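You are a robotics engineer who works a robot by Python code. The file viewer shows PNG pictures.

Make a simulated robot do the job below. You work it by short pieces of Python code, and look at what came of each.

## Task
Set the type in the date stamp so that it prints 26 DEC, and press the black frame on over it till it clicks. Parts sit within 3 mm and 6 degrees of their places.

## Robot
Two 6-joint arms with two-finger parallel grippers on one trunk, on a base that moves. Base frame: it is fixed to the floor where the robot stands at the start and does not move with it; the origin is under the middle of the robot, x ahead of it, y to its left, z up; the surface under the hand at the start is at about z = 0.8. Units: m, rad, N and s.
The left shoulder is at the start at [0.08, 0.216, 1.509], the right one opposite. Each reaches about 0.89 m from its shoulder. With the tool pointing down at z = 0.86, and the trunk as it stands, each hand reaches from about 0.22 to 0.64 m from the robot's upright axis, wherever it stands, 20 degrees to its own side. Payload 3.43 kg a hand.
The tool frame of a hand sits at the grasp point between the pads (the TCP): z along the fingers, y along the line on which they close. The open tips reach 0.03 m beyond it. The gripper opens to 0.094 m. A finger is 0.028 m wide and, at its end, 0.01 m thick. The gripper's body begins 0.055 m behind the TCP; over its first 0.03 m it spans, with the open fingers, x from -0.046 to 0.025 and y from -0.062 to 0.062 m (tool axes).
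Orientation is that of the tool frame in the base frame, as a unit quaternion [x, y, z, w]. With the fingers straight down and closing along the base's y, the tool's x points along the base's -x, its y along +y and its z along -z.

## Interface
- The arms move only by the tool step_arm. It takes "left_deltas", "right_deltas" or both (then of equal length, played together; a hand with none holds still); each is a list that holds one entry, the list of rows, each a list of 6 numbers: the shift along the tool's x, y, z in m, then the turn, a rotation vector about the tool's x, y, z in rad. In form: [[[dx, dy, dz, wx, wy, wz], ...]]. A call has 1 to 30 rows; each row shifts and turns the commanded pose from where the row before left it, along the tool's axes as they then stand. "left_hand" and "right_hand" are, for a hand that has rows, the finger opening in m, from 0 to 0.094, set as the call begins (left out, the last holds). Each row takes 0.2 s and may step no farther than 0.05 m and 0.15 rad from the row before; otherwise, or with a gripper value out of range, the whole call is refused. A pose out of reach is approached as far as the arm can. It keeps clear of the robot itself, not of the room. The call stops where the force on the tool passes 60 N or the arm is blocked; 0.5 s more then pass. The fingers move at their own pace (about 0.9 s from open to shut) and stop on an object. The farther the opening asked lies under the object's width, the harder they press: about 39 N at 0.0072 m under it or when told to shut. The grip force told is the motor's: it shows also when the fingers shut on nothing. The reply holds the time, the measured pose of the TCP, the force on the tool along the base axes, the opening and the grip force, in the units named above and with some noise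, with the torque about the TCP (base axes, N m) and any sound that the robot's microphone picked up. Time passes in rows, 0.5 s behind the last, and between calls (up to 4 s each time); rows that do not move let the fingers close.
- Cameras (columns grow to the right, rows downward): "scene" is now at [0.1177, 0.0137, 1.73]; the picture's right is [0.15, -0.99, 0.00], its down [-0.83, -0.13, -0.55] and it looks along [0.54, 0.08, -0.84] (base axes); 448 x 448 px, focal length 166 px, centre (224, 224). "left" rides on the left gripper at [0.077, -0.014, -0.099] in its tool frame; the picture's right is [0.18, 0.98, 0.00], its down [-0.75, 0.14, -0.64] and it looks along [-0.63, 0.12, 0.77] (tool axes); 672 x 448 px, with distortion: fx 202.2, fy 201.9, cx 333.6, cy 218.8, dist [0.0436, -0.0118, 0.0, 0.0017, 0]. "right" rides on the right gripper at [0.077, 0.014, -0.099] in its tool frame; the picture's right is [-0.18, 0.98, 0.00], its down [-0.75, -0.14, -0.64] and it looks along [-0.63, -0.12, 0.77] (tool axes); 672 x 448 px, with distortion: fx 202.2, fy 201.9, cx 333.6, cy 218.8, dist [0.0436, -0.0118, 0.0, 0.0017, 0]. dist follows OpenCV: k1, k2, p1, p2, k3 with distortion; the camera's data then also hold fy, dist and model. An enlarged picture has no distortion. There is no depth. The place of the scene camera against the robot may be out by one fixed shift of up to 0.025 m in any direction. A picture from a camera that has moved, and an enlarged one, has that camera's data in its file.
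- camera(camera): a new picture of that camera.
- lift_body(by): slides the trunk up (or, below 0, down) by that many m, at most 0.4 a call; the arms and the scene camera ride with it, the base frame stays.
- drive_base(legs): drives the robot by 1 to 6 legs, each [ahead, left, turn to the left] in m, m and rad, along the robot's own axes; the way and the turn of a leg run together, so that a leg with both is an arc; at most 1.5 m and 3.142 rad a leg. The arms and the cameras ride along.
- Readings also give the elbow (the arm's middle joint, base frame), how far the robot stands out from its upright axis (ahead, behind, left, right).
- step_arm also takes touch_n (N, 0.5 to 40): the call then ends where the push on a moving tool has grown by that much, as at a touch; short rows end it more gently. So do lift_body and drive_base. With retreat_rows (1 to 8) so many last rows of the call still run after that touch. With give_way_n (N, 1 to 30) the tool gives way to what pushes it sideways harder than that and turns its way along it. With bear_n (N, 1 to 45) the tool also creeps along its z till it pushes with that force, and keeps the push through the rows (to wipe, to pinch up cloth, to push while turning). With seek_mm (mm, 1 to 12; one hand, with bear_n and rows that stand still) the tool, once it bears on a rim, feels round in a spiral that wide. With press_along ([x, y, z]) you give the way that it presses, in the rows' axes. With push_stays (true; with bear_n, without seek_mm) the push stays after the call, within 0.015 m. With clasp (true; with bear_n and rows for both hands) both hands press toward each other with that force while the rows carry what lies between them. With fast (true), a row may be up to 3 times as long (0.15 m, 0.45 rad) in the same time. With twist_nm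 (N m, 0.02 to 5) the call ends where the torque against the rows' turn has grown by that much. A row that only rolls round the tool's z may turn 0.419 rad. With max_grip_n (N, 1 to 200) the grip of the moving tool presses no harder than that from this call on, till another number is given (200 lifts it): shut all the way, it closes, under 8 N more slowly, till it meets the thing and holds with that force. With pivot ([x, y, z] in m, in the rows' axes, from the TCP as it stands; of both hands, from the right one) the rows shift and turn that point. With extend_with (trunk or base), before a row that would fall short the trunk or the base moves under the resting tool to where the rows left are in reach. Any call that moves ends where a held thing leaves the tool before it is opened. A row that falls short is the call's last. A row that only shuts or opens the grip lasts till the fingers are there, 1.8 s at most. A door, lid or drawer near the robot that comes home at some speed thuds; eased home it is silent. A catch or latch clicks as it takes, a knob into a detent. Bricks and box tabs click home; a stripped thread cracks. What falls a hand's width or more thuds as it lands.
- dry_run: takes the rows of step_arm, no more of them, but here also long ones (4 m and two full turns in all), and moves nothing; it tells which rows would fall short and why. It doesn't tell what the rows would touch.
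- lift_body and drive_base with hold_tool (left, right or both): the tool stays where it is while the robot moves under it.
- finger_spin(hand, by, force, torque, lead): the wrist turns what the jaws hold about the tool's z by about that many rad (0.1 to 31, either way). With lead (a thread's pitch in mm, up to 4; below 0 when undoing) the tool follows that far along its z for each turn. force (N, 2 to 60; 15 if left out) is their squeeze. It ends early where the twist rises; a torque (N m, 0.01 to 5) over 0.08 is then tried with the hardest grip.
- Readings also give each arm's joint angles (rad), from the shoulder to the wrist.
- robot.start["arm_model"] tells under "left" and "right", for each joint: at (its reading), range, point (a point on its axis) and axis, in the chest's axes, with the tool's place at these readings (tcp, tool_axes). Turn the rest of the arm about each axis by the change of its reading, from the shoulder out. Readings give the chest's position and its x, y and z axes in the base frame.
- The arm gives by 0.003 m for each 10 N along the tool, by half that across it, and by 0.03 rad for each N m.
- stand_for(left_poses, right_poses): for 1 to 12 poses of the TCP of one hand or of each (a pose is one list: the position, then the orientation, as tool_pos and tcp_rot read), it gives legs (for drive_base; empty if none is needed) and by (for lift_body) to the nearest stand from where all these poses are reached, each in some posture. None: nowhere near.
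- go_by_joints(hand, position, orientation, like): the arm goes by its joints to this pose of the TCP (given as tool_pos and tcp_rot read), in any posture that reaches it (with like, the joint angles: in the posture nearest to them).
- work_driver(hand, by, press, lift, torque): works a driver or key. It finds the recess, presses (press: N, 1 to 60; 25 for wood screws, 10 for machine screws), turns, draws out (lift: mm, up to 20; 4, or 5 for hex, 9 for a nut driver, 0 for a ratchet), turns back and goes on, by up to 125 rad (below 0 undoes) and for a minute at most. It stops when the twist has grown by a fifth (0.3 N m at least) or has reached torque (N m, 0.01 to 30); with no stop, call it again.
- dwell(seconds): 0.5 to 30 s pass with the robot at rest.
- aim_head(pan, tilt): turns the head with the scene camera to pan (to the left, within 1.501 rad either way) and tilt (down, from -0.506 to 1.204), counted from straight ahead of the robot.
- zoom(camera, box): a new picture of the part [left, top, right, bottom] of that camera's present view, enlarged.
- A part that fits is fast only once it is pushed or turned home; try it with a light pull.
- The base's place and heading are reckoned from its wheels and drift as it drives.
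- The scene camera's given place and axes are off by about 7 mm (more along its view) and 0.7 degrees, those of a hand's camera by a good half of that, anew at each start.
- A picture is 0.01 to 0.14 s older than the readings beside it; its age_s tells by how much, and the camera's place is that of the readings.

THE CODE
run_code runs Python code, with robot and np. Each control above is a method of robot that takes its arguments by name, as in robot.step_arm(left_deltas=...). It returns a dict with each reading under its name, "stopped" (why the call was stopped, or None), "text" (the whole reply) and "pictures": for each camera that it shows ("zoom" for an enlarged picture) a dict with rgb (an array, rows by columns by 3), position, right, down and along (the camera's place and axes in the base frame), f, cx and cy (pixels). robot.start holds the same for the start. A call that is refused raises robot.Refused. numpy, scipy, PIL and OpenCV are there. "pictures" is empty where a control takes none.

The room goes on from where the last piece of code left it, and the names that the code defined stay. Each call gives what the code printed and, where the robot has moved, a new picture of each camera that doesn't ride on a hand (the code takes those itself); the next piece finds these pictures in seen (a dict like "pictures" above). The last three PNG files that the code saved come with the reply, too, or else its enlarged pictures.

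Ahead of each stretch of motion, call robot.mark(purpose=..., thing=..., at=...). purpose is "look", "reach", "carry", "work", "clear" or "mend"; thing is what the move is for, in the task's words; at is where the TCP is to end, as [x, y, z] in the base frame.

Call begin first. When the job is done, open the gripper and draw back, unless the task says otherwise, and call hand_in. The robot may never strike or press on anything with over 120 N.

Request:
begin()

```text
The code runs in /workdir/runs/start0.
t: 0.0
left_tool_pos: [0.5401, 0.3176, 1.0782]
left_tcp_rot: [0.0, 1.0, 0.0, 0.0]
left_contact_force: [-0.1, 0.2, 0.1]
left_moment: [0.0, 0.02, 0.02]
left_opening: 0.094
left_grip_force: 0.1
left_joint angles: [0.216, 0.375, 0.0, 1.625, 0.0, -2.0, -0.216]
left_elbow: [0.243, 0.2512, 1.1829]
right_tool_pos: [0.6322, -0.0884, 1.1013]
right_tcp_rot: [-0.001, 1.0, 0.001, 0.001]
right_contact_force: [-1.0, -0.4, 0.1]
right_moment: [0.04, -0.01, 0.01]
right_opening: 0.094
right_grip_force: 0.0
right_joint angles: [-0.229, 0.663, 0.0, 1.215, 0.0, -1.878, 0.229]
right_elbow: [0.3263, -0.1577, 1.2462]
trunk travel left (down, up): [-0.84, 0.0]
robot x, y, heading: [-0.0024, 0.0012, 0.0]
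stands out: [0.678, 0.332, 0.379, 0.304]
chest position: [0.0005, -0.0006, 1.5087]
chest axes: [[1.0, 0.0, -0.0003], [0.0, 1.0, -0.0001], [0.0003, 0.0001, 1.0]]
head pan, tilt: [0.154, 0.993]
at 0 s; pictures: scene
```

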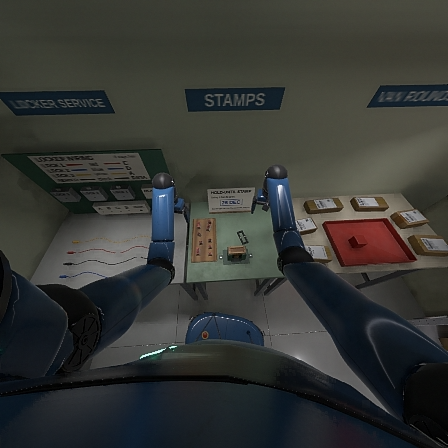

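```python
from PIL import Image
import json
def save(p,name,scale=1):
    im=Image.fromarray(np.asarray(p['rgb']).astype(np.uint8))
    if scale!=1: im=im.resize((int(im.width*scale),int(im.height*scale)),Image.LANCZOS)
    im.save(name)
r=robot.zoom(camera="scene",box=[180,180,290,290])
z0=r['pictures']['zoom']; print({k:v for k,v in z0.items() if k!='rgb'}, z0['rgb'].shape)
save(z0,'a.png',2)
r=robot.camera(camera="left"); L0=r['pictures']['left']; save(L0,'b.png',1.5)
print({k:v for k,v in L0.items() if k!='rgb'})
r=robot.camera(camera="right"); R0=r['pictures']['right']; save(R0,'c.png',1.5)
print({k:v for k,v in R0.items() if k!='rgb'})
print(r['text']); print(r.keys()); print(robot.start.keys()); print(robot.start['arm_model'])
```

```text
{'position': array([0.1177, 0.0137, 1.73  ]), 'right': array([ 0.1534, -0.9882,  0.    ]), 'down': array([-0.8276, -0.1285, -0.5464]), 'along': array([ 0.5399,  0.0838, -0.8375]), 'f': 677.8, 'cx': 179.2, 'cy': 179.2, 'age_s': 0.031} (448, 448, 3)
{'position': array([0.4623, 0.3027, 1.1774]), 'right': array([-1.846e-01,  9.828e-01,  9.000e-04]), 'down': array([0.7541, 0.141 , 0.6414]), 'along': array([ 0.6303,  0.1191, -0.7672]), 'f': 202.2, 'cx': 333.6, 'cy': 218.8, 'fy': 201.9, 'dist': array([ 0.0436, -0.0118,  0.    ,  0.0017,  0.    ]), 'model': 'radial', 'age_s': 0.02}
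{'position': array([ 0.5551, -0.0736,  1.2009]), 'right': array([ 1.832e-01,  9.831e-01, -5.000e-04]), 'down': array([ 0.7536, -0.1401,  0.6422]), 'along': array([ 0.6313, -0.1181, -0.7665]), 'f': 202.2, 'cx': 333.6, 'cy': 218.8, 'fy': 201.9, 'dist': array([ 0.0436, -0.0118,  0.    ,  0.0017,  0.    ]), 'model': 'radial', 'age_s': 0.037}
taken
dict_keys(['stopped', 'text', 'taken', 'pictures'])
dict_keys(['stopped', 'text', 't', 'left_tool_pos', 'left_tcp_rot', 'left_contact_force', 'left_moment', 'left_opening', 'left_grip_force', 'left_joint angles', 'left_elbow', 'right_tool_pos', 'right_tcp_rot', 'right_contact_force', 'right_moment', 'right_opening', 'right_grip_force', 'right_joint angles', 'right_elbow', 'trunk travel left (down, up)', 'robot x, y, heading', 'stands out', 'chest position', 'chest axes', 'head pan, tilt', 'pictures', 'arm_model'])
{'left': {'at': [0.21677, 0.37542, 0.0, 1.62455, 0.0, -1.9998, -0.21677], 'range': [[-1.8675, 1.8675], [-1.15192, 2.16421], [0.0, 0.0], [0.03491, 2.56563], [-2.86234, 2.86234], [-2.00713, 2.00713], [-3.00197, 3.00197]], 'point': [[0.0795, 0.2155, 0.1021], [0.0796, 0.2156, 0.0002], [0.1185, 0.2241, -0.1009], [0.2431, 0.2515, -0.3233], [0.3483, 0.2747, -0.3147], [0.5401, 0.3169, -0.2248], [0.5401, 0.317, -0.2948]], 'axis': [[-0.0003, -0.0001, 1.0], [0.215, -0.9766, 0.0], [0.0, 0.0, 0.0], [0.215, -0.9766, 0.0], [-0.8879, -0.1955, -0.4164], [0.2151, -0.9766, 0.0], [-0.0004, -0.0001, 1.0]], 'slides': [False, False, False, False, False, False, False], 'tcp': [0.5401, 0.317, -0.4298], 'tool_axes': [[-1.0, -0.0001, -0.0004], [-0.0001, 1.0, 0.0001], [0.0004, 0.0001, -1.0]]}, 'right': {'at': [-0.22829, 0.6634, 0.0, 1.2144, -0.00017, -1.8778, 0.22811], 'range': [[-1.8675, 1.8675], [-1.15192, 2.16421], [0.0, 0.0], [0.03491, 2.56563],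 [-2.86234, 2.86234], [-2.00713, 2.00713], [-3.00197, 3.00197]], 'point': [[0.0795, -0.2157, 0.1021], [0.0796, -0.2157, 0.0002], [0.1448, -0.2006, -0.0854], [0.3254, -0.1586, -0.2625], [0.4307, -0.1341, -0.267], [0.6312, -0.0876, -0.2017], [0.6312, -0.0876, -0.2717]], 'axis': [[0.0003, 0.0001, -1.0], [0.2263, -0.9741, 0.0], [0.0, 0.0, 0.0], [0.2263, -0.9741, 0.0], [0.9284, 0.2157, 0.3025], [0.2262, -0.9741, 0.0001], [0.0004, -0.0001, -1.0]], 'slides': [False, False, False, False, False, False, False], 'tcp': [0.6313, -0.0876, -0.4067], 'tool_axes': [[-1.0, -0.0001, -0.0004], [-0.0001, 1.0, -0.0001], [0.0004, -0.0001, -1.0]]}}
at 0 s; pictures: a.png, b.png, c.png
```

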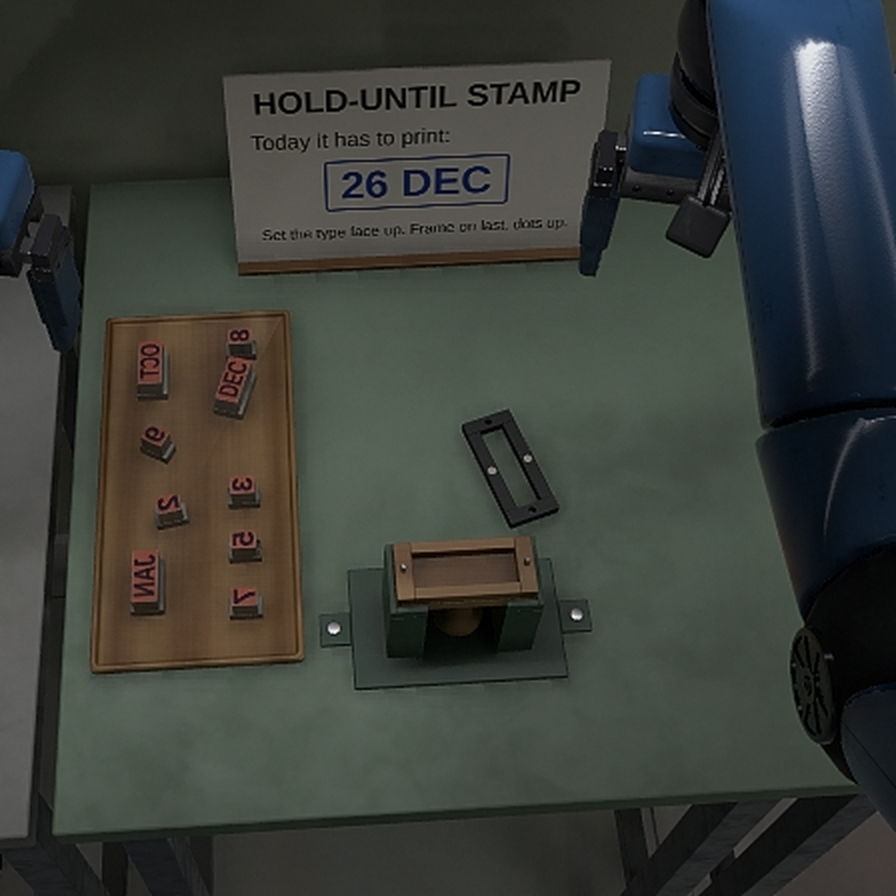

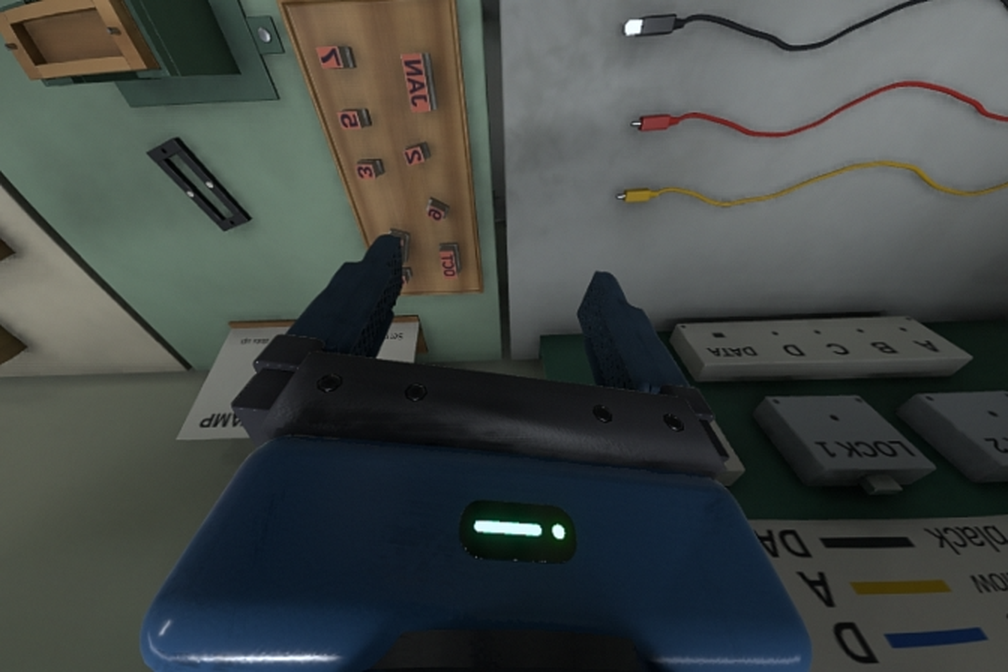

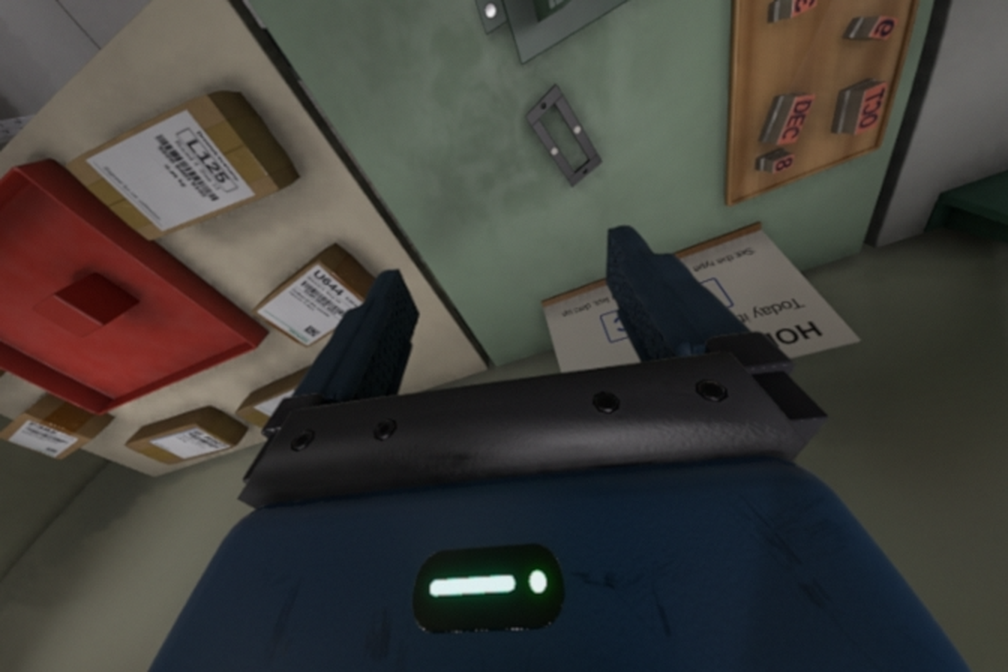

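```python
def zoom(cam,box,name=None,scale=2):
    r=robot.zoom(camera=cam,box=[float(b) for b in box]); p=r['pictures']['zoom']
    if name: save(p,name,scale)
    return p
zs1=zoom('scene',[182,215,232,265],'a.png')
zs2=zoom('scene',[215,222,260,267],'b.png')
zl1=zoom('left',[170,0,370,200],'c.png')
print(zl1['rgb'].shape,{k:v for k,v in zl1.items() if k!='rgb'})
```

```text
(448, 672, 3) {'position': array([0.4623, 0.3027, 1.1774]), 'right': array([-1.846e-01,  9.828e-01,  9.000e-04]), 'down': array([0.7541, 0.141 , 0.6414]), 'along': array([ 0.6303,  0.1191, -0.7672]), 'f': 468.3, 'cx': 479.8, 'cy': 490.7, 'age_s': 0.02}
at 0 s; pictures: a.png, b.png, c.png
```

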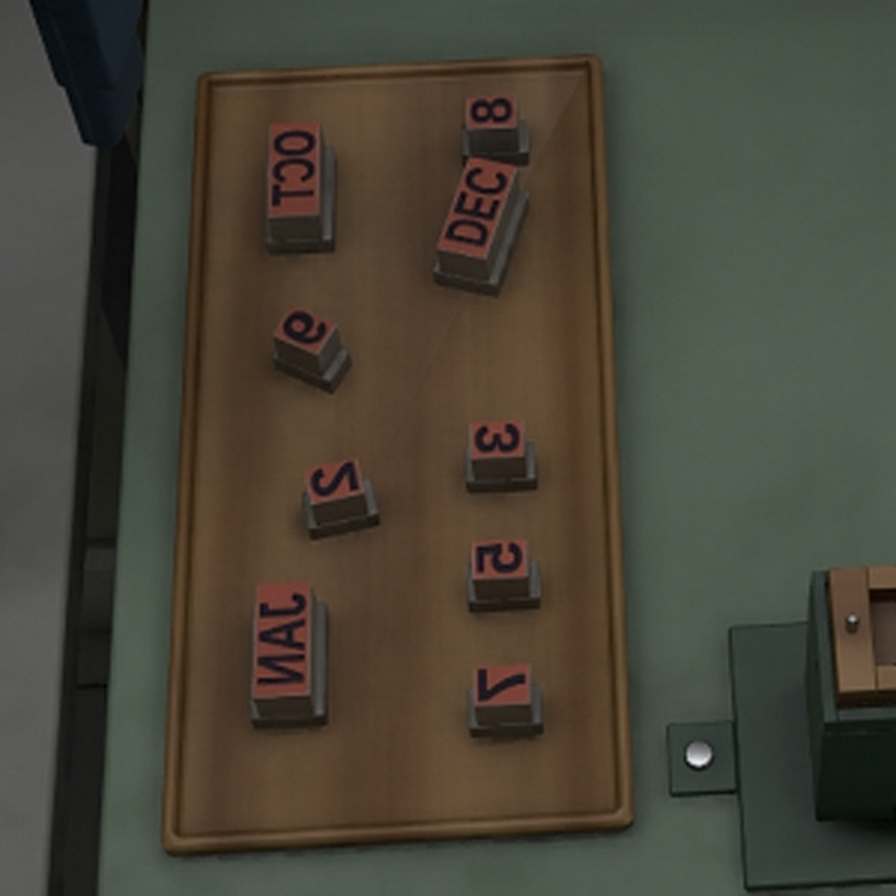

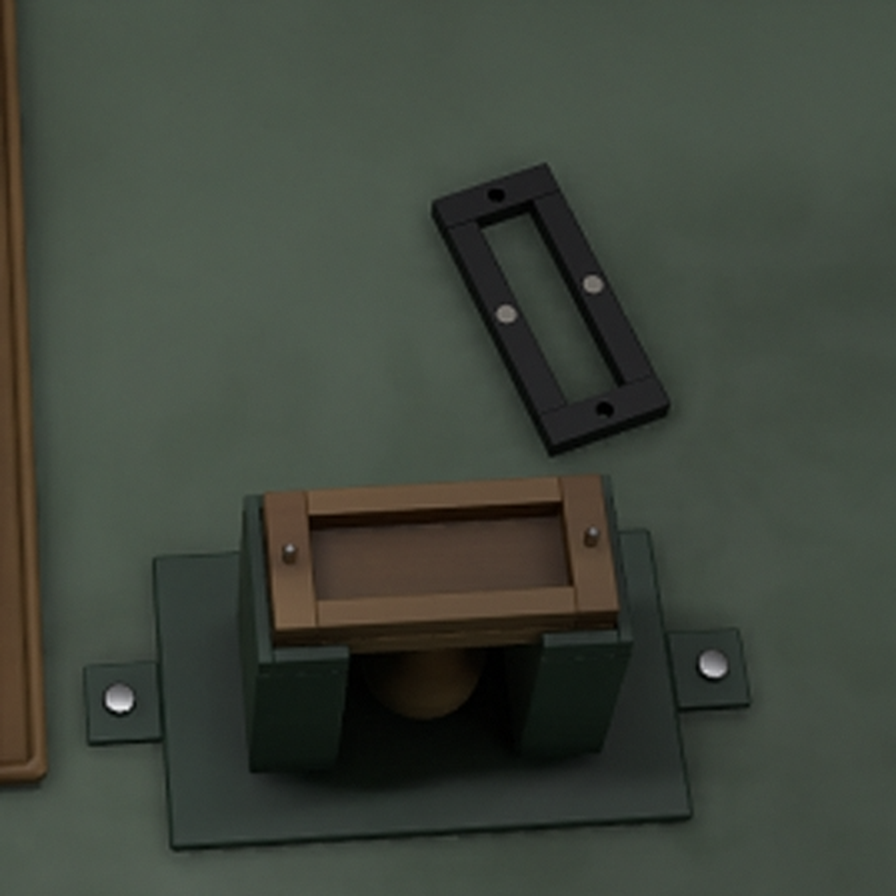

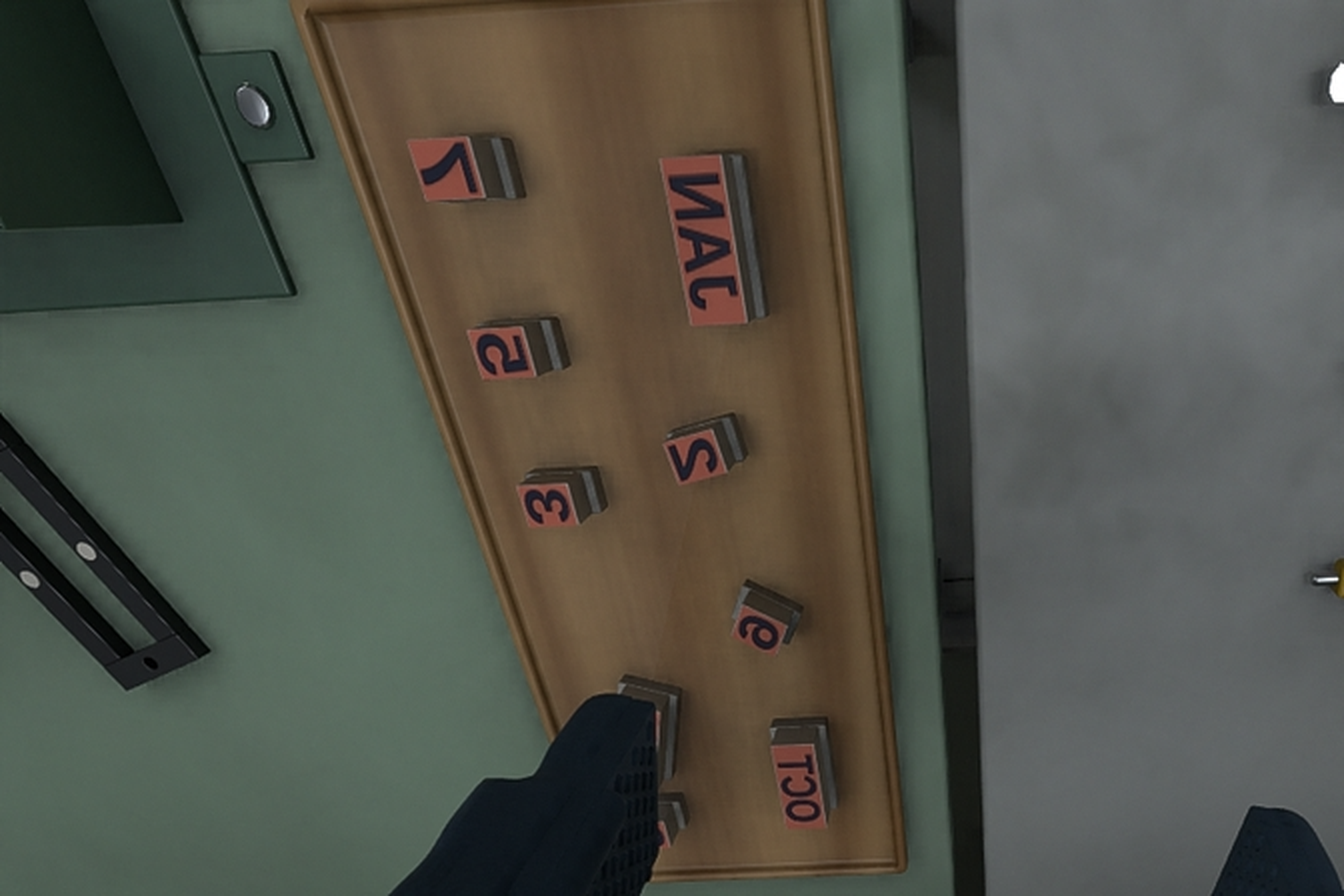

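```python
import cv2
from scipy.spatial.transform import Rotation as Rot
from scipy.optimize import least_squares
def axes(p):
    M=np.array([p['right'],p['down'],p['along']],float)
    U,S,Vt=np.linalg.svd(M); return U@Vt
def proj(p,X):
    X=np.atleast_2d(np.asarray(X,float)); c=(X-p['position'])@axes(p).T
    x=c[:,0]/c[:,2]; y=c[:,1]/c[:,2]
    if 'dist' in p:
        k1,k2,p1,p2,k3=p['dist']; r2=x*x+y*y; rad=1+k1*r2+k2*r2*r2+k3*r2**3
        x,y=x*rad+2*p1*x*y+p2*(r2+2*x*x), y*rad+p1*(r2+2*y*y)+2*p2*x*y
    return np.c_[p['f']*x+p['cx'],p.get('fy',p['f'])*y+p['cy']]
def ray(p,u,v):
    if 'dist' in p:
        K=np.array([[p['f'],0,p['cx']],[0,p['fy'],p['cy']],[0,0,1]])
        x,y=cv2.undistortPoints(np.array([[[u,v]]],float),K,np.array(p['dist'],float))[0,0]
    else: x,y=(u-p['cx'])/p['f'],(v-p['cy'])/p['f']
    d=axes(p).T@np.array([x,y,1]); return d/np.linalg.norm(d)
def onz(p,u,v,z):
    d=ray(p,u,v); return p['position']+d*(z-p['position'][2])/d[2]
def tri(obs):
    A=np.zeros((3,3));b=np.zeros(3)
    for p,u,v in obs:
        d=ray(p,u,v);M=np.eye(3)-np.outer(d,d);A+=M;b+=M@p['position']
    X=np.linalg.solve(A,b)
    return X,[round(float(np.linalg.norm(np.cross(ray(p,u,v),X-p['position']))*1000),2) for p,u,v in obs]
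def ortho(p,c,z,half,res=0.0002,name=None,grid=0.01,gain=1.0):
    # top view, +x up, +y left
    hx,hy=(half,half) if np.isscalar(half) else half
    nx=int(2*hx/res);ny=int(2*hy/res)
    xs=c[0]+hx-(np.arange(nx)+.5)*res; ys=c[1]+hy-(np.arange(ny)+.5)*res
    X,Y=np.meshgrid(xs,ys,indexing='ij')
    uv=proj(p,np.c_[X.ravel(),Y.ravel(),np.full(X.size,z)]).astype(np.float32)-0.5
    im=cv2.remap(np.asarray(p['rgb']).astype(np.uint8),uv[:,0].reshape(nx,ny),uv[:,1].reshape(nx,ny),cv2.INTER_CUBIC)
    im=np.clip(im*gain,0,255).astype(np.uint8)
    if grid:
        for gx in np.arange(np.ceil((c[0]-hx)/grid)*grid,c[0]+hx,grid):
            r_=int((c[0]+hx-gx)/res); cv2.putText(im,'%.3f'%gx,(0,r_),0,0.4,(255,255,0),1)
            for gy in np.arange(np.ceil((c[1]-hy)/grid)*grid,c[1]+hy,grid):
                c_=int((c[1]+hy-gy)/res); cv2.circle(im,(c_,r_),1,(0,255,255),-1)
        for gy in np.arange(np.ceil((c[1]-hy)/grid)*grid,c[1]+hy,grid):
            c_=int((c[1]+hy-gy)/res); cv2.putText(im,'%.3f'%gy,(c_-15,12),0,0.35,(255,255,0),1)
    if name: Image.fromarray(im).save(name)
    return im
np.set_printoptions(precision=4,suppress=True)
for n,a,b in [('7',(502,685),(447,169)),('5',(498,557),(501,353)),('3',(497,438),(546,505)),('2',(335,479),(696,456)),('6',(305,329),(760,632)),('JAN',(282,640),(704,240)),('OCT',(295,170),(800,785)),('screw',(698,753),(254,105)),('plate',(730,627),(293,293))]:
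    print(n,tri([(zs1,a[0]/2,a[1]/2),(zl1,b[0]/2,b[1]/2)]))
for n,a,b in [('dot1',(507,314),(86,551)),('dot2',(593,284),(29,579)),('hole',(496,194),(150,663))]:
    print(n,tri([(zs2,a[0]/2,a[1]/2),(zl1,b[0]/2,b[1]/2)]))
zl2=zoom('left',[0,0,180,120],'a.png')
zl3=zoom('left',[220,80,340,160],'b.png')
zr1=zoom('right',[330,0,620,150],'c.png')
```

```text
7 (array([0.4858, 0.1555, 0.8223]), [3.31, 3.31])
5 (array([0.5292, 0.1657, 0.8236]), [3.87, 3.87])
3 (array([0.5732, 0.175 , 0.8218]), [4.33, 4.33])
2 (array([0.5476, 0.2262, 0.8253]), [4.81, 4.81])
6 (array([0.6046, 0.2502, 0.8214]), [4.95, 4.95])
JAN (array([0.4879, 0.2291, 0.8284]), [3.41, 3.41])
OCT (array([0.672 , 0.2703, 0.8138]), [5.88, 5.88])
screw (array([0.4828, 0.0906, 0.7958]), [3.26, 3.26])
plate (array([0.5304, 0.0875, 0.7914]), [3.79, 3.79])
dot1 (array([ 0.6312, -0.0119,  0.7918]), [3.26, 3.26])
dot2 (array([ 0.6467, -0.0383,  0.7916]), [3.07, 3.07])
hole (array([ 0.6754, -0.0042,  0.7907]), [3.45, 3.45])
at 0 s; pictures: a.png, b.png, c.png
```

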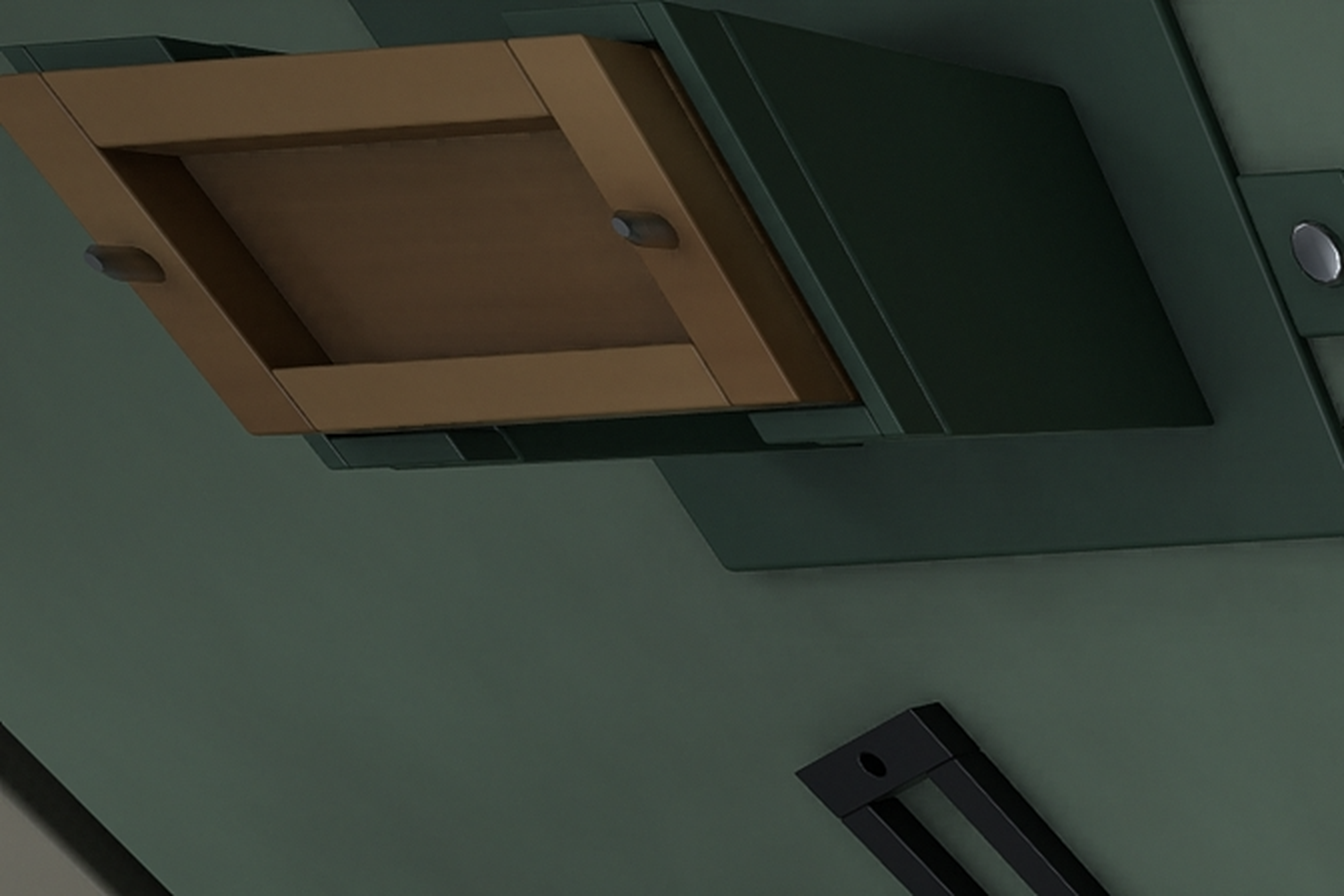

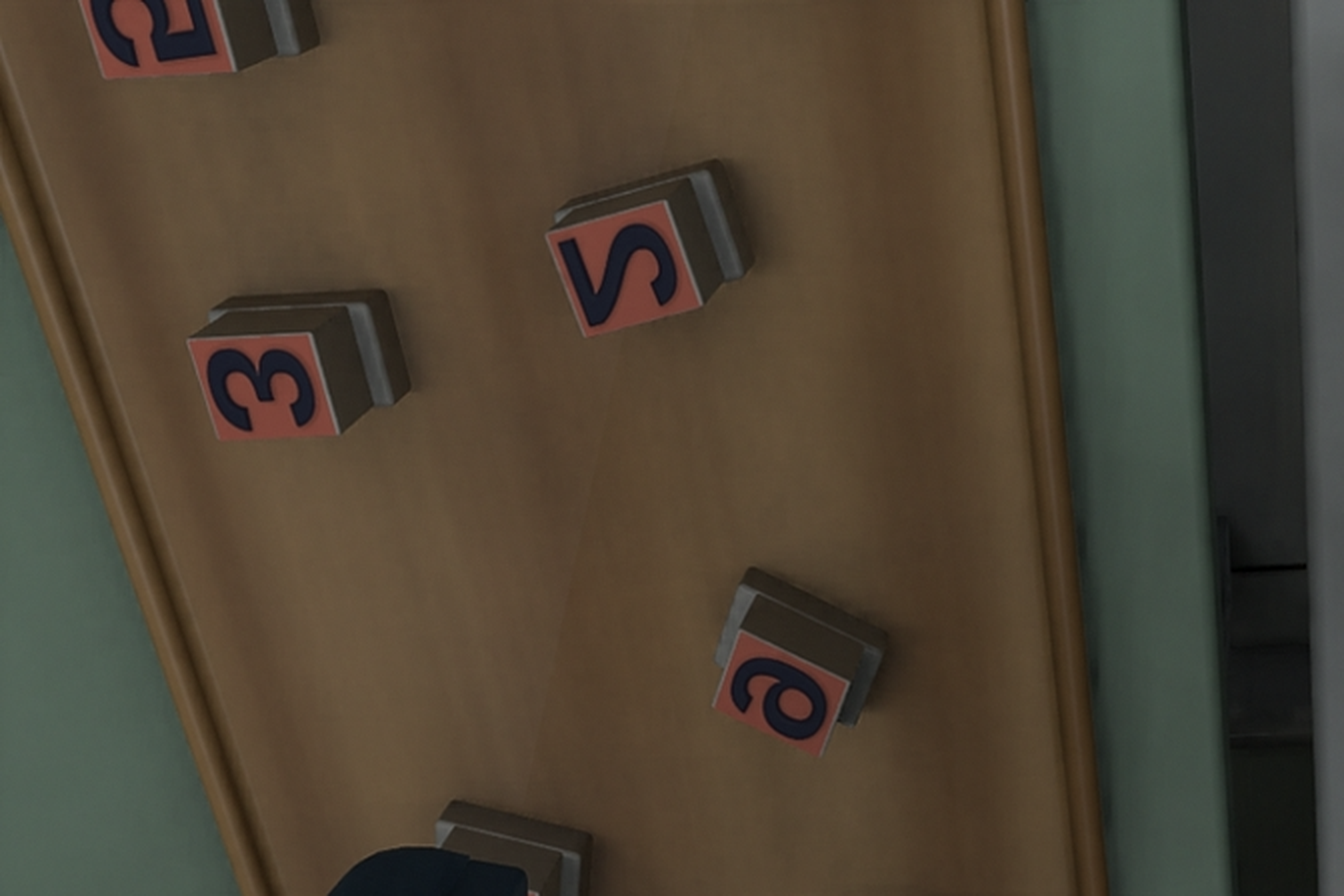

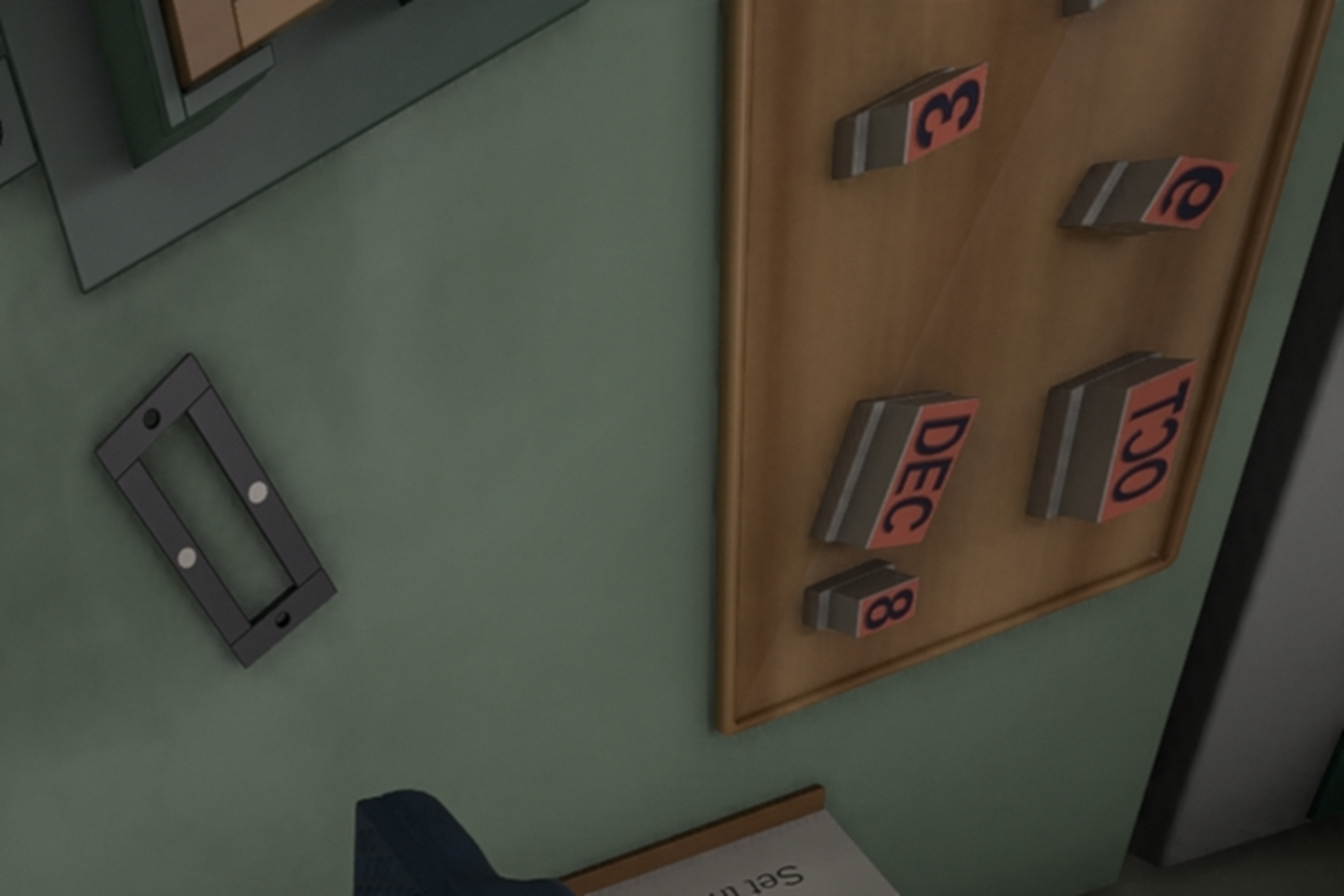

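```python
im=ortho(zs1,(0.59,0.21),0.822,(0.15,0.10),res=0.0003,name='a.png',grid=0.02,gain=1.5)
Image.fromarray(ortho(zs1,(0.59,0.21),0.822,(0.15,0.10),res=0.0003,grid=0,gain=1.5)[::-1]).rotate(-90,expand=True).save('b.png')
print(tri([(zs2,290/2,548/2),(zl2,620/2,227/2)]),tri([(zs2,593/2,532/2),(zl2,92/2,260/2)]))
for n,a,b in [('far-left in',(309,515),(694,344)),('near-left in',(317,601),(551,117)),('far-right in',(563,502),(272,370)),('near-right in',(576,586),(101,148))]:
    print(n,tri([(zs2,a[0]/2,a[1]/2),(zl2,b[0]/2,b[1]/2)]))
ortho(zs2,(0.52,0.0),0.89,(0.1,0.1),res=0.00025,name='c.png',grid=0.02,gain=1.5);
```

```text
(array([0.4946, 0.0428, 0.893 ]), [2.92, 2.92]) (array([ 0.5132, -0.0392,  0.8913]), [2.47, 2.47])
far-left in (array([0.5086, 0.0392, 0.8853]), [3.01, 3.01])
near-left in (array([0.4836, 0.0336, 0.8858]), [2.67, 2.67])
far-right in (array([ 0.5246, -0.0306,  0.8838]), [2.52, 2.52])
near-right in (array([ 0.4998, -0.0364,  0.8839]), [2.56, 2.56])
at 0 s; pictures: a.png, b.png, c.png
```

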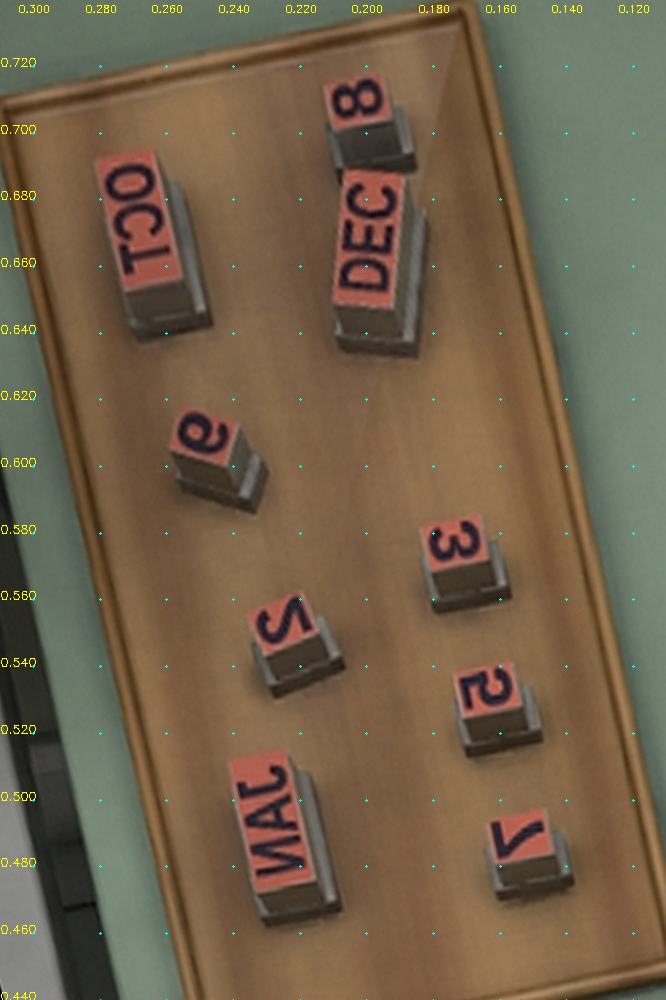

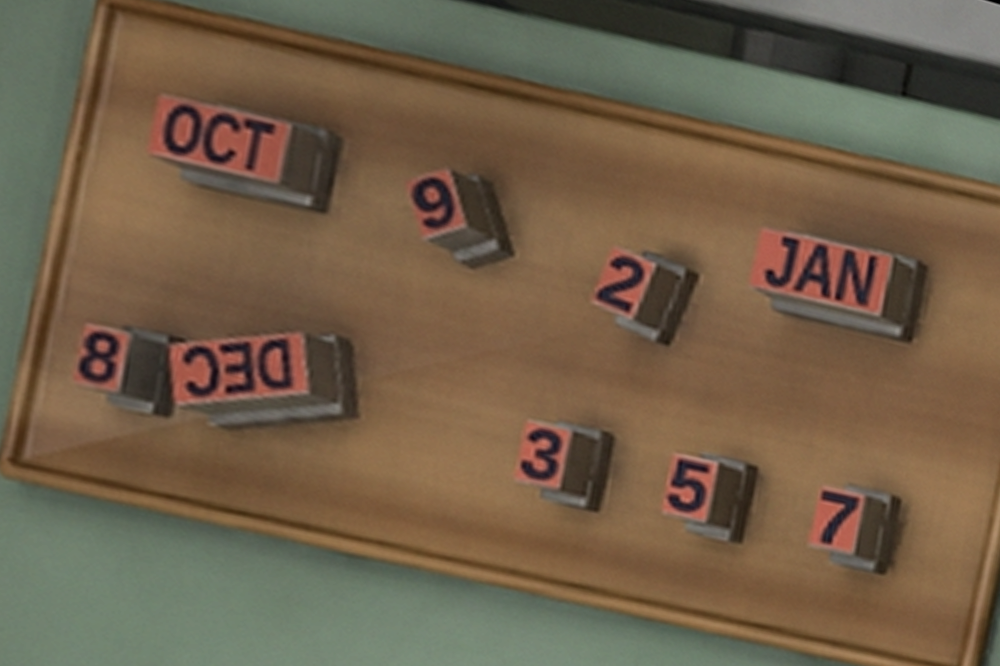

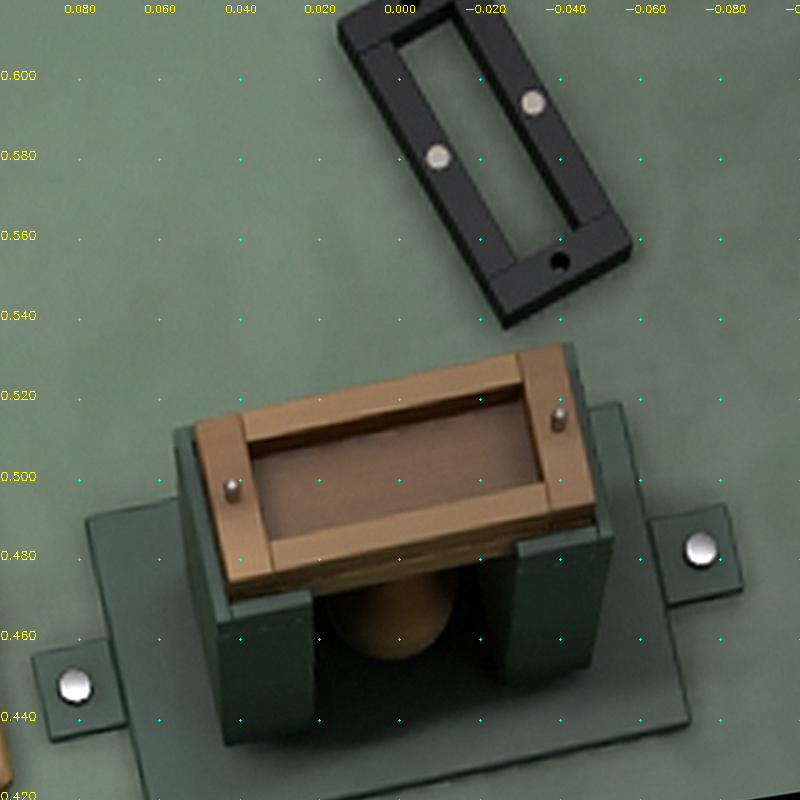

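```python
zs3=zoom('scene',[150,210,300,360],None)
Image.fromarray(np.clip(zs3['rgb']*1.8,0,255).astype(np.uint8)).resize((896,896),Image.LANCZOS).save('a.png')
def savg(p,name,gain=1.5,scale=2,gamma=1.0):
    a=np.asarray(p['rgb']).astype(float)/255
    a=np.clip((a*gain),0,1)**gamma*255
    im=Image.fromarray(a.astype(np.uint8)); im=im.resize((int(im.width*scale),int(im.height*scale)),Image.LANCZOS); im.save(name)
zf0=zoom('left',[170,140,470,300]); savg(zf0,'b.png',1.5,2,0.6)
zs4=zoom('scene',[150,130,300,280]); savg(zs4,'c.png',1.8)
def quat(yaw): # yaw: turn of the start orientation about the base z (deg)
    return (Rot.from_euler('z',yaw,degrees=True)*Rot.from_quat([0,1,0,0])).as_quat()
def pose(p,yaw): return [float(v) for v in list(p)+list(quat(yaw))]
r=robot.stand_for(left_poses=[pose((0.548,0.226,0.835),22),pose((0.605,0.25,0.835),-20),pose((0.668,0.2,0.835),-5),pose((0.504,0.0,0.97),-77),pose((0.504,0.0,0.97),103)],right_poses=[pose((0.64,-0.025,0.82),30),pose((0.504,0.0,0.97),103)])
print(r['text'])
```

```text
legs: None
by: None
at 0 s; pictures: scene, a.png, b.png, c.png
```

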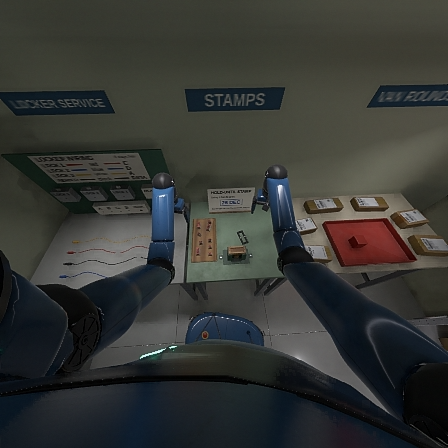

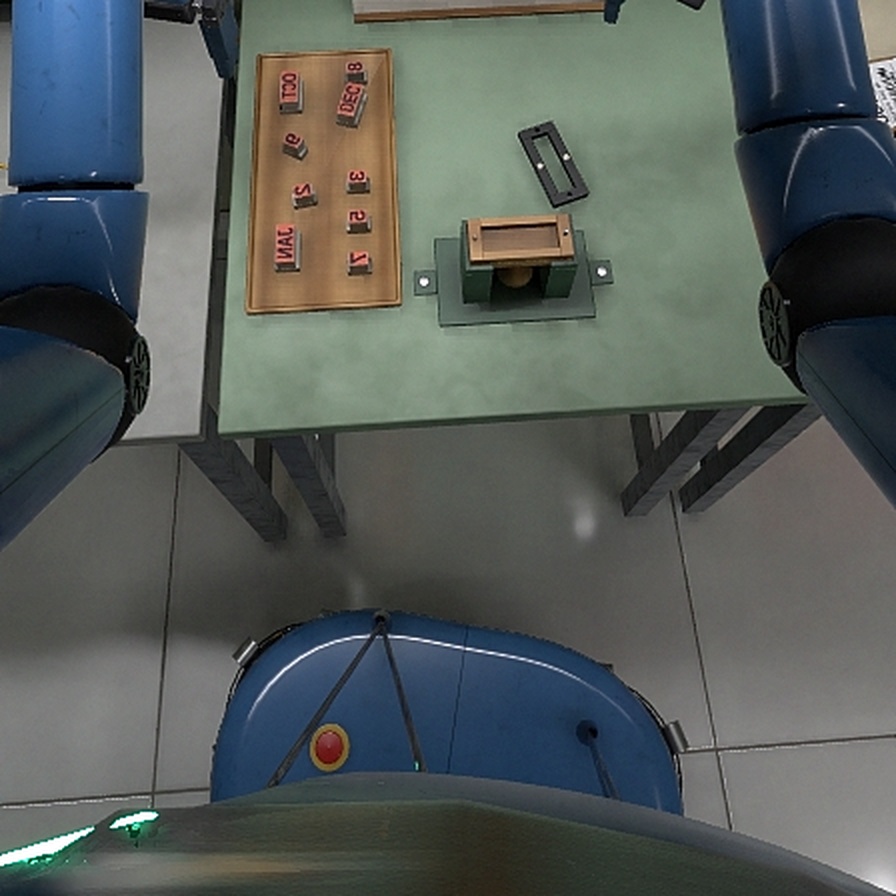

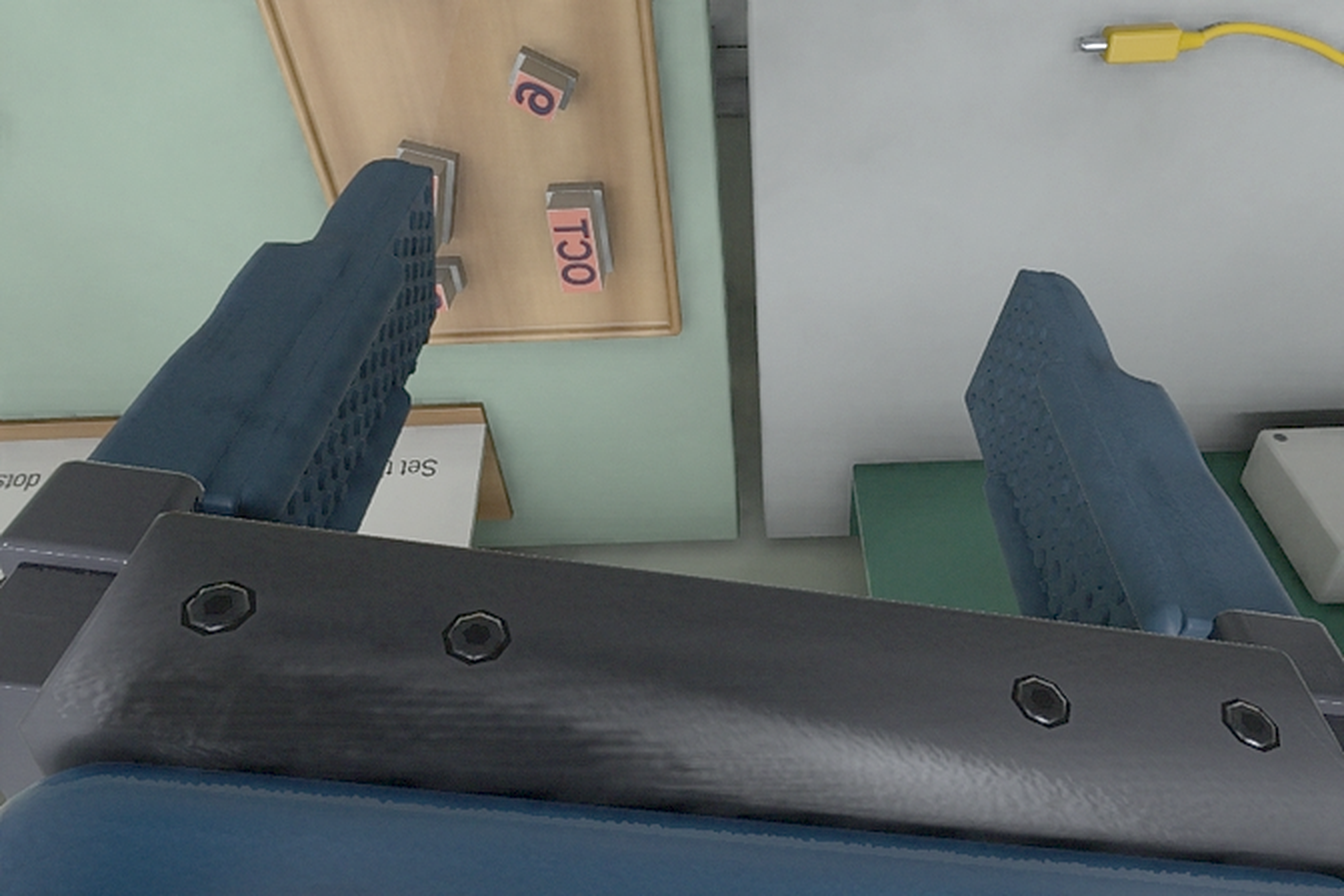

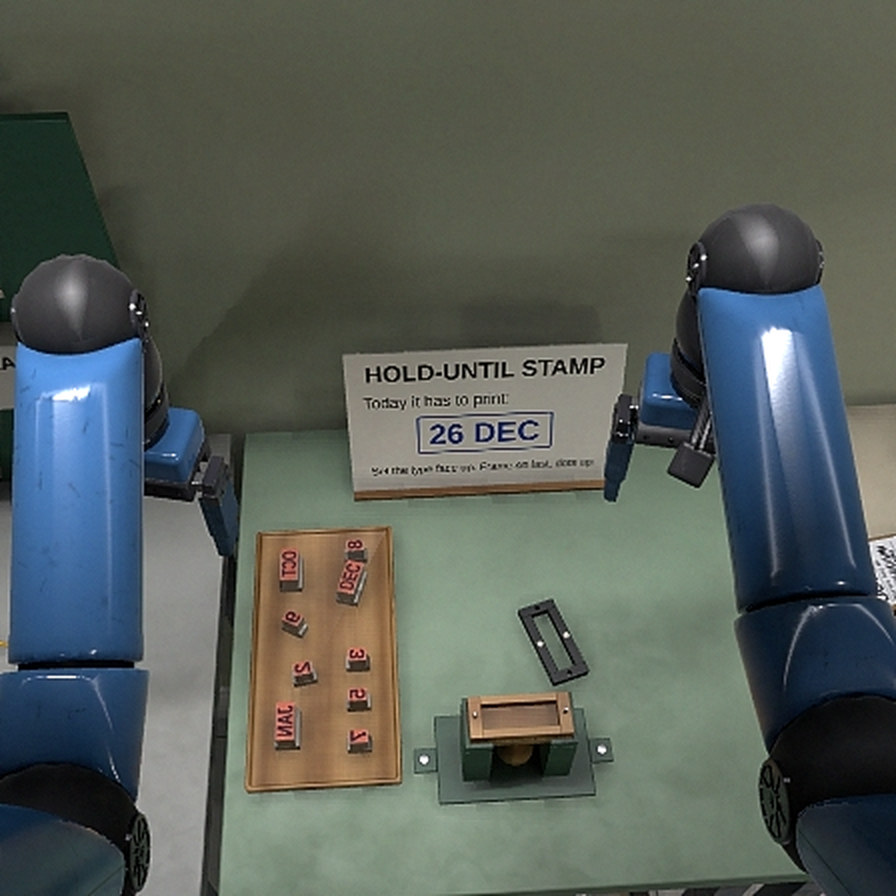

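```python
S0=robot.start
for n,uv,z in [('legL',(335,535),0),('legR',(635,516),0),('base front',(468,627),0.25),('base front',(468,627),0.1),('basecornerL',(240,650),0.2),('basecornerR',(680,728),0.2),('tblL',(220,432),0.79),('tblR',(800,398),0.79)]:
    print(n,onz(zs3,uv[0]/2,uv[1]/2,z))
for n,uv,z in [('signL',(355,500),0.79),('signR',(603,489),0.79),('tblfarL',(246,433),0.79),('signTL',(344,355),0.93),('signTR',(626,345),0.93)]:
    print(n,onz(zs4,uv[0]/2,uv[1]/2,z))
Rt=Rot.from_quat(S0['left_tcp_rot']).as_matrix(); pt=np.array(S0['left_tool_pos'])
def intool(p,pt,Rt):
    q=dict(p); q['position']=Rt.T@(p['position']-pt)
    for k in ('right','down','along'): q[k]=Rt.T@p[k]
    return q
q=intool(zf0,pt,Rt); print(q['position'],axes(q))
def ony(p,u,v,y):
    d=ray(p,u,v); return p['position']+d*(y-p['position'][1])/d[1]
for uv,y in [((1020,270),.047),((966,400),.047),((1040,378),.047),((1138,628),.047),((1050,618),.047),((432,168),-.047),((436,310),-.047),((385,255),-.047),((280,518),-.047),((410,385),-.047)]:
    print(uv,ony(q,uv[0]/2,uv[1]/2,y))
AM=S0['arm_model']
def fk(h,qj):
    m=AM[h]; R=np.eye(3); t=np.zeros(3)
    for a,p_,q0,qq in zip(m['axis'],m['point'],m['at'],qj):
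        a=np.array(a);p_=np.array(p_)
        if not a.any(): continue
        Rj=Rot.from_rotvec(a/np.linalg.norm(a)*(qq-q0)).as_matrix()
        t=t+R@(p_-Rj@p_); R=R@Rj
    return R@np.array(m['tcp'])+t, R@np.array(m['tool_axes']).T
def ik(h,p,yaw,chest):
    Rd=Rot.from_quat(quat(yaw)).as_matrix()
    def f(x):
        pp,R=fk(h,np.insert(x,2,0)); return np.r_[pp+chest-p,0.3*Rot.from_matrix(Rd.T@R).as_rotvec()]
    x0=np.delete(np.array(AM[h]['at']),2); x0[-1]+=np.radians(yaw)*(1 if h=='left' else -1)
    s=least_squares(f,x0); return np.insert(s.x,2,0),np.linalg.norm(s.fun)
for ch in [(0.1,0,1.5087-0.08),(0.07,0,1.5087-0.09)]:
    print(ch)
    for h,p,y in [('left',(0.548,0.226,0.835),22),('left',(0.548,0.226,0.96),22),('left',(0.605,0.25,0.835),-20),('left',(0.668,0.2,0.835),-5),('left',(0.504,0,0.96),-77),('left',(0.504,0,0.96),103),('right',(0.64,-0.025,0.82),30),('right',(0.504,0,0.96),103)]:
        print(h,p,y,*ik(h,np.array(p),y,np.array(ch)))
```

```text
legL [0.353  0.2238 0.    ]
legR [ 0.4552 -0.25    0.    ]
base front [ 0.237  -0.0023  0.25  ]
base front [ 0.2491 -0.0039  0.1   ]
basecornerL [0.1673 0.2952 0.2   ]
basecornerR [ 0.1693 -0.2893  0.2   ]
tblL [0.3147 0.2507 0.79  ]
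tblR [ 0.4279 -0.2772  0.79  ]
signL [0.7932 0.2221 0.79  ]
signR [ 0.8542 -0.0651  0.79  ]
tblfarL [0.8734 0.3755 0.79  ]
signTL [0.8873 0.2434 0.93  ]
signTR [ 0.9509 -0.0655  0.93  ]
[ 0.0778 -0.0149 -0.0992] [[ 0.1846  0.9828 -0.0009]
 [-0.7541  0.141  -0.6414]
 [-0.6303  0.1191  0.7672]]
(1020, 270) [0.0106 0.047  0.0387]
(966, 400) [-0.0164  0.047   0.0376]
(1040, 378) [0.0045 0.047  0.0161]
(1138, 628) [ 0.0028  0.047  -0.0309]
(1050, 618) [-0.0132  0.047  -0.0166]
(432, 168) [ 0.0162 -0.047   0.0273]
(436, 310) [-0.0081 -0.047   0.0278]
(385, 255) [ 0.0151 -0.047   0.0038]
(280, 518) [ 0.0063 -0.047  -0.0339]
(410, 385) [-0.0113 -0.047   0.0119]
(0.1, 0, 1.4286999999999999)
left (0.548, 0.226, 0.835) 22 [ 0.0283  0.0361  0.      1.5626  0.0001 -1.5989  0.3556] 2.4393527040768523e-10
left (0.548, 0.226, 0.96) 22 [ 0.0283  0.0726  0.      1.9153  0.0001 -1.9881  0.3556] 6.113688989275902e-12
left (0.605, 0.25, 0.835) -20 [ 0.0807  0.2044  0.      1.3518  0.0001 -1.5564 -0.4298] 1.0292433033690722e-10
left (0.668, 0.2, 0.835) -5 [-0.0319  0.405   0.      1.0594  0.0001 -1.4646 -0.0555] 1.858423302204293e-08
left (0.504, 0, 0.96) -77 [-0.5867  0.1279  0.      1.8469  0.0003 -1.9749 -0.7572] 3.943318357339189e-10
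left (0.504, 0, 0.96) 103 [-0.5865  0.1276  0.      1.8472  0.0003 -1.975   2.3842] 3.940414958781355e-10
right (0.64, -0.025, 0.82) 30 [-0.3928  0.4564  0.      0.9287  0.0001 -1.3854 -0.1309] 7.220925016896935e-14
right (0.504, 0, 0.96) 103 [-0.5868  0.1279  0.      1.8465  0.0001 -1.9748 -1.2109] 3.084975821906775e-13
(0.07, 0, 1.4186999999999999)
left (0.548, 0.226, 0.835) 22 [ 0.0262  0.1187  0.      1.4945  0.0001 -1.6134  0.3577] 7.168686193071322e-11
left (0.548, 0.226, 0.96) 22 [ 0.0262  0.1597  0.      1.8384  0.0001 -1.9983  0.3577] 3.4489147599514513e-13
left (0.605, 0.25, 0.835) -20 [ 0.0754  0.2922  0.      1.2608  0.0001 -1.5533 -0.4246] 1.4049032735819284e-10
left (0.668, 0.2, 0.835) -5 [-0.03    0.5104  0.      0.9206  0.0001 -1.4312 -0.0573] 8.429678536167159e-14
left (0.504, 0, 0.96) -77 [-0.5466  0.2024  0.      1.7817  0.0002 -1.9842 -0.7973] 2.152720090737263e-11
left (0.504, 0, 0.96) 103 [-0.5465  0.2021  0.      1.782   0.0002 -1.9842  2.3442] 2.1331419479519584e-11
right (0.64, -0.025, 0.82) 30 [-0.3709  0.5638  0.      0.7802  0.0001 -1.3443 -0.1527] 1.2552492183474253e-12
right (0.504, 0, 0.96) 103 [-0.5467  0.2024  0.      1.7813  0.0001 -1.984  -1.2509] 2.0929156731555056e-15
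at 0 s; pictures: none, as the robot has not moved
```

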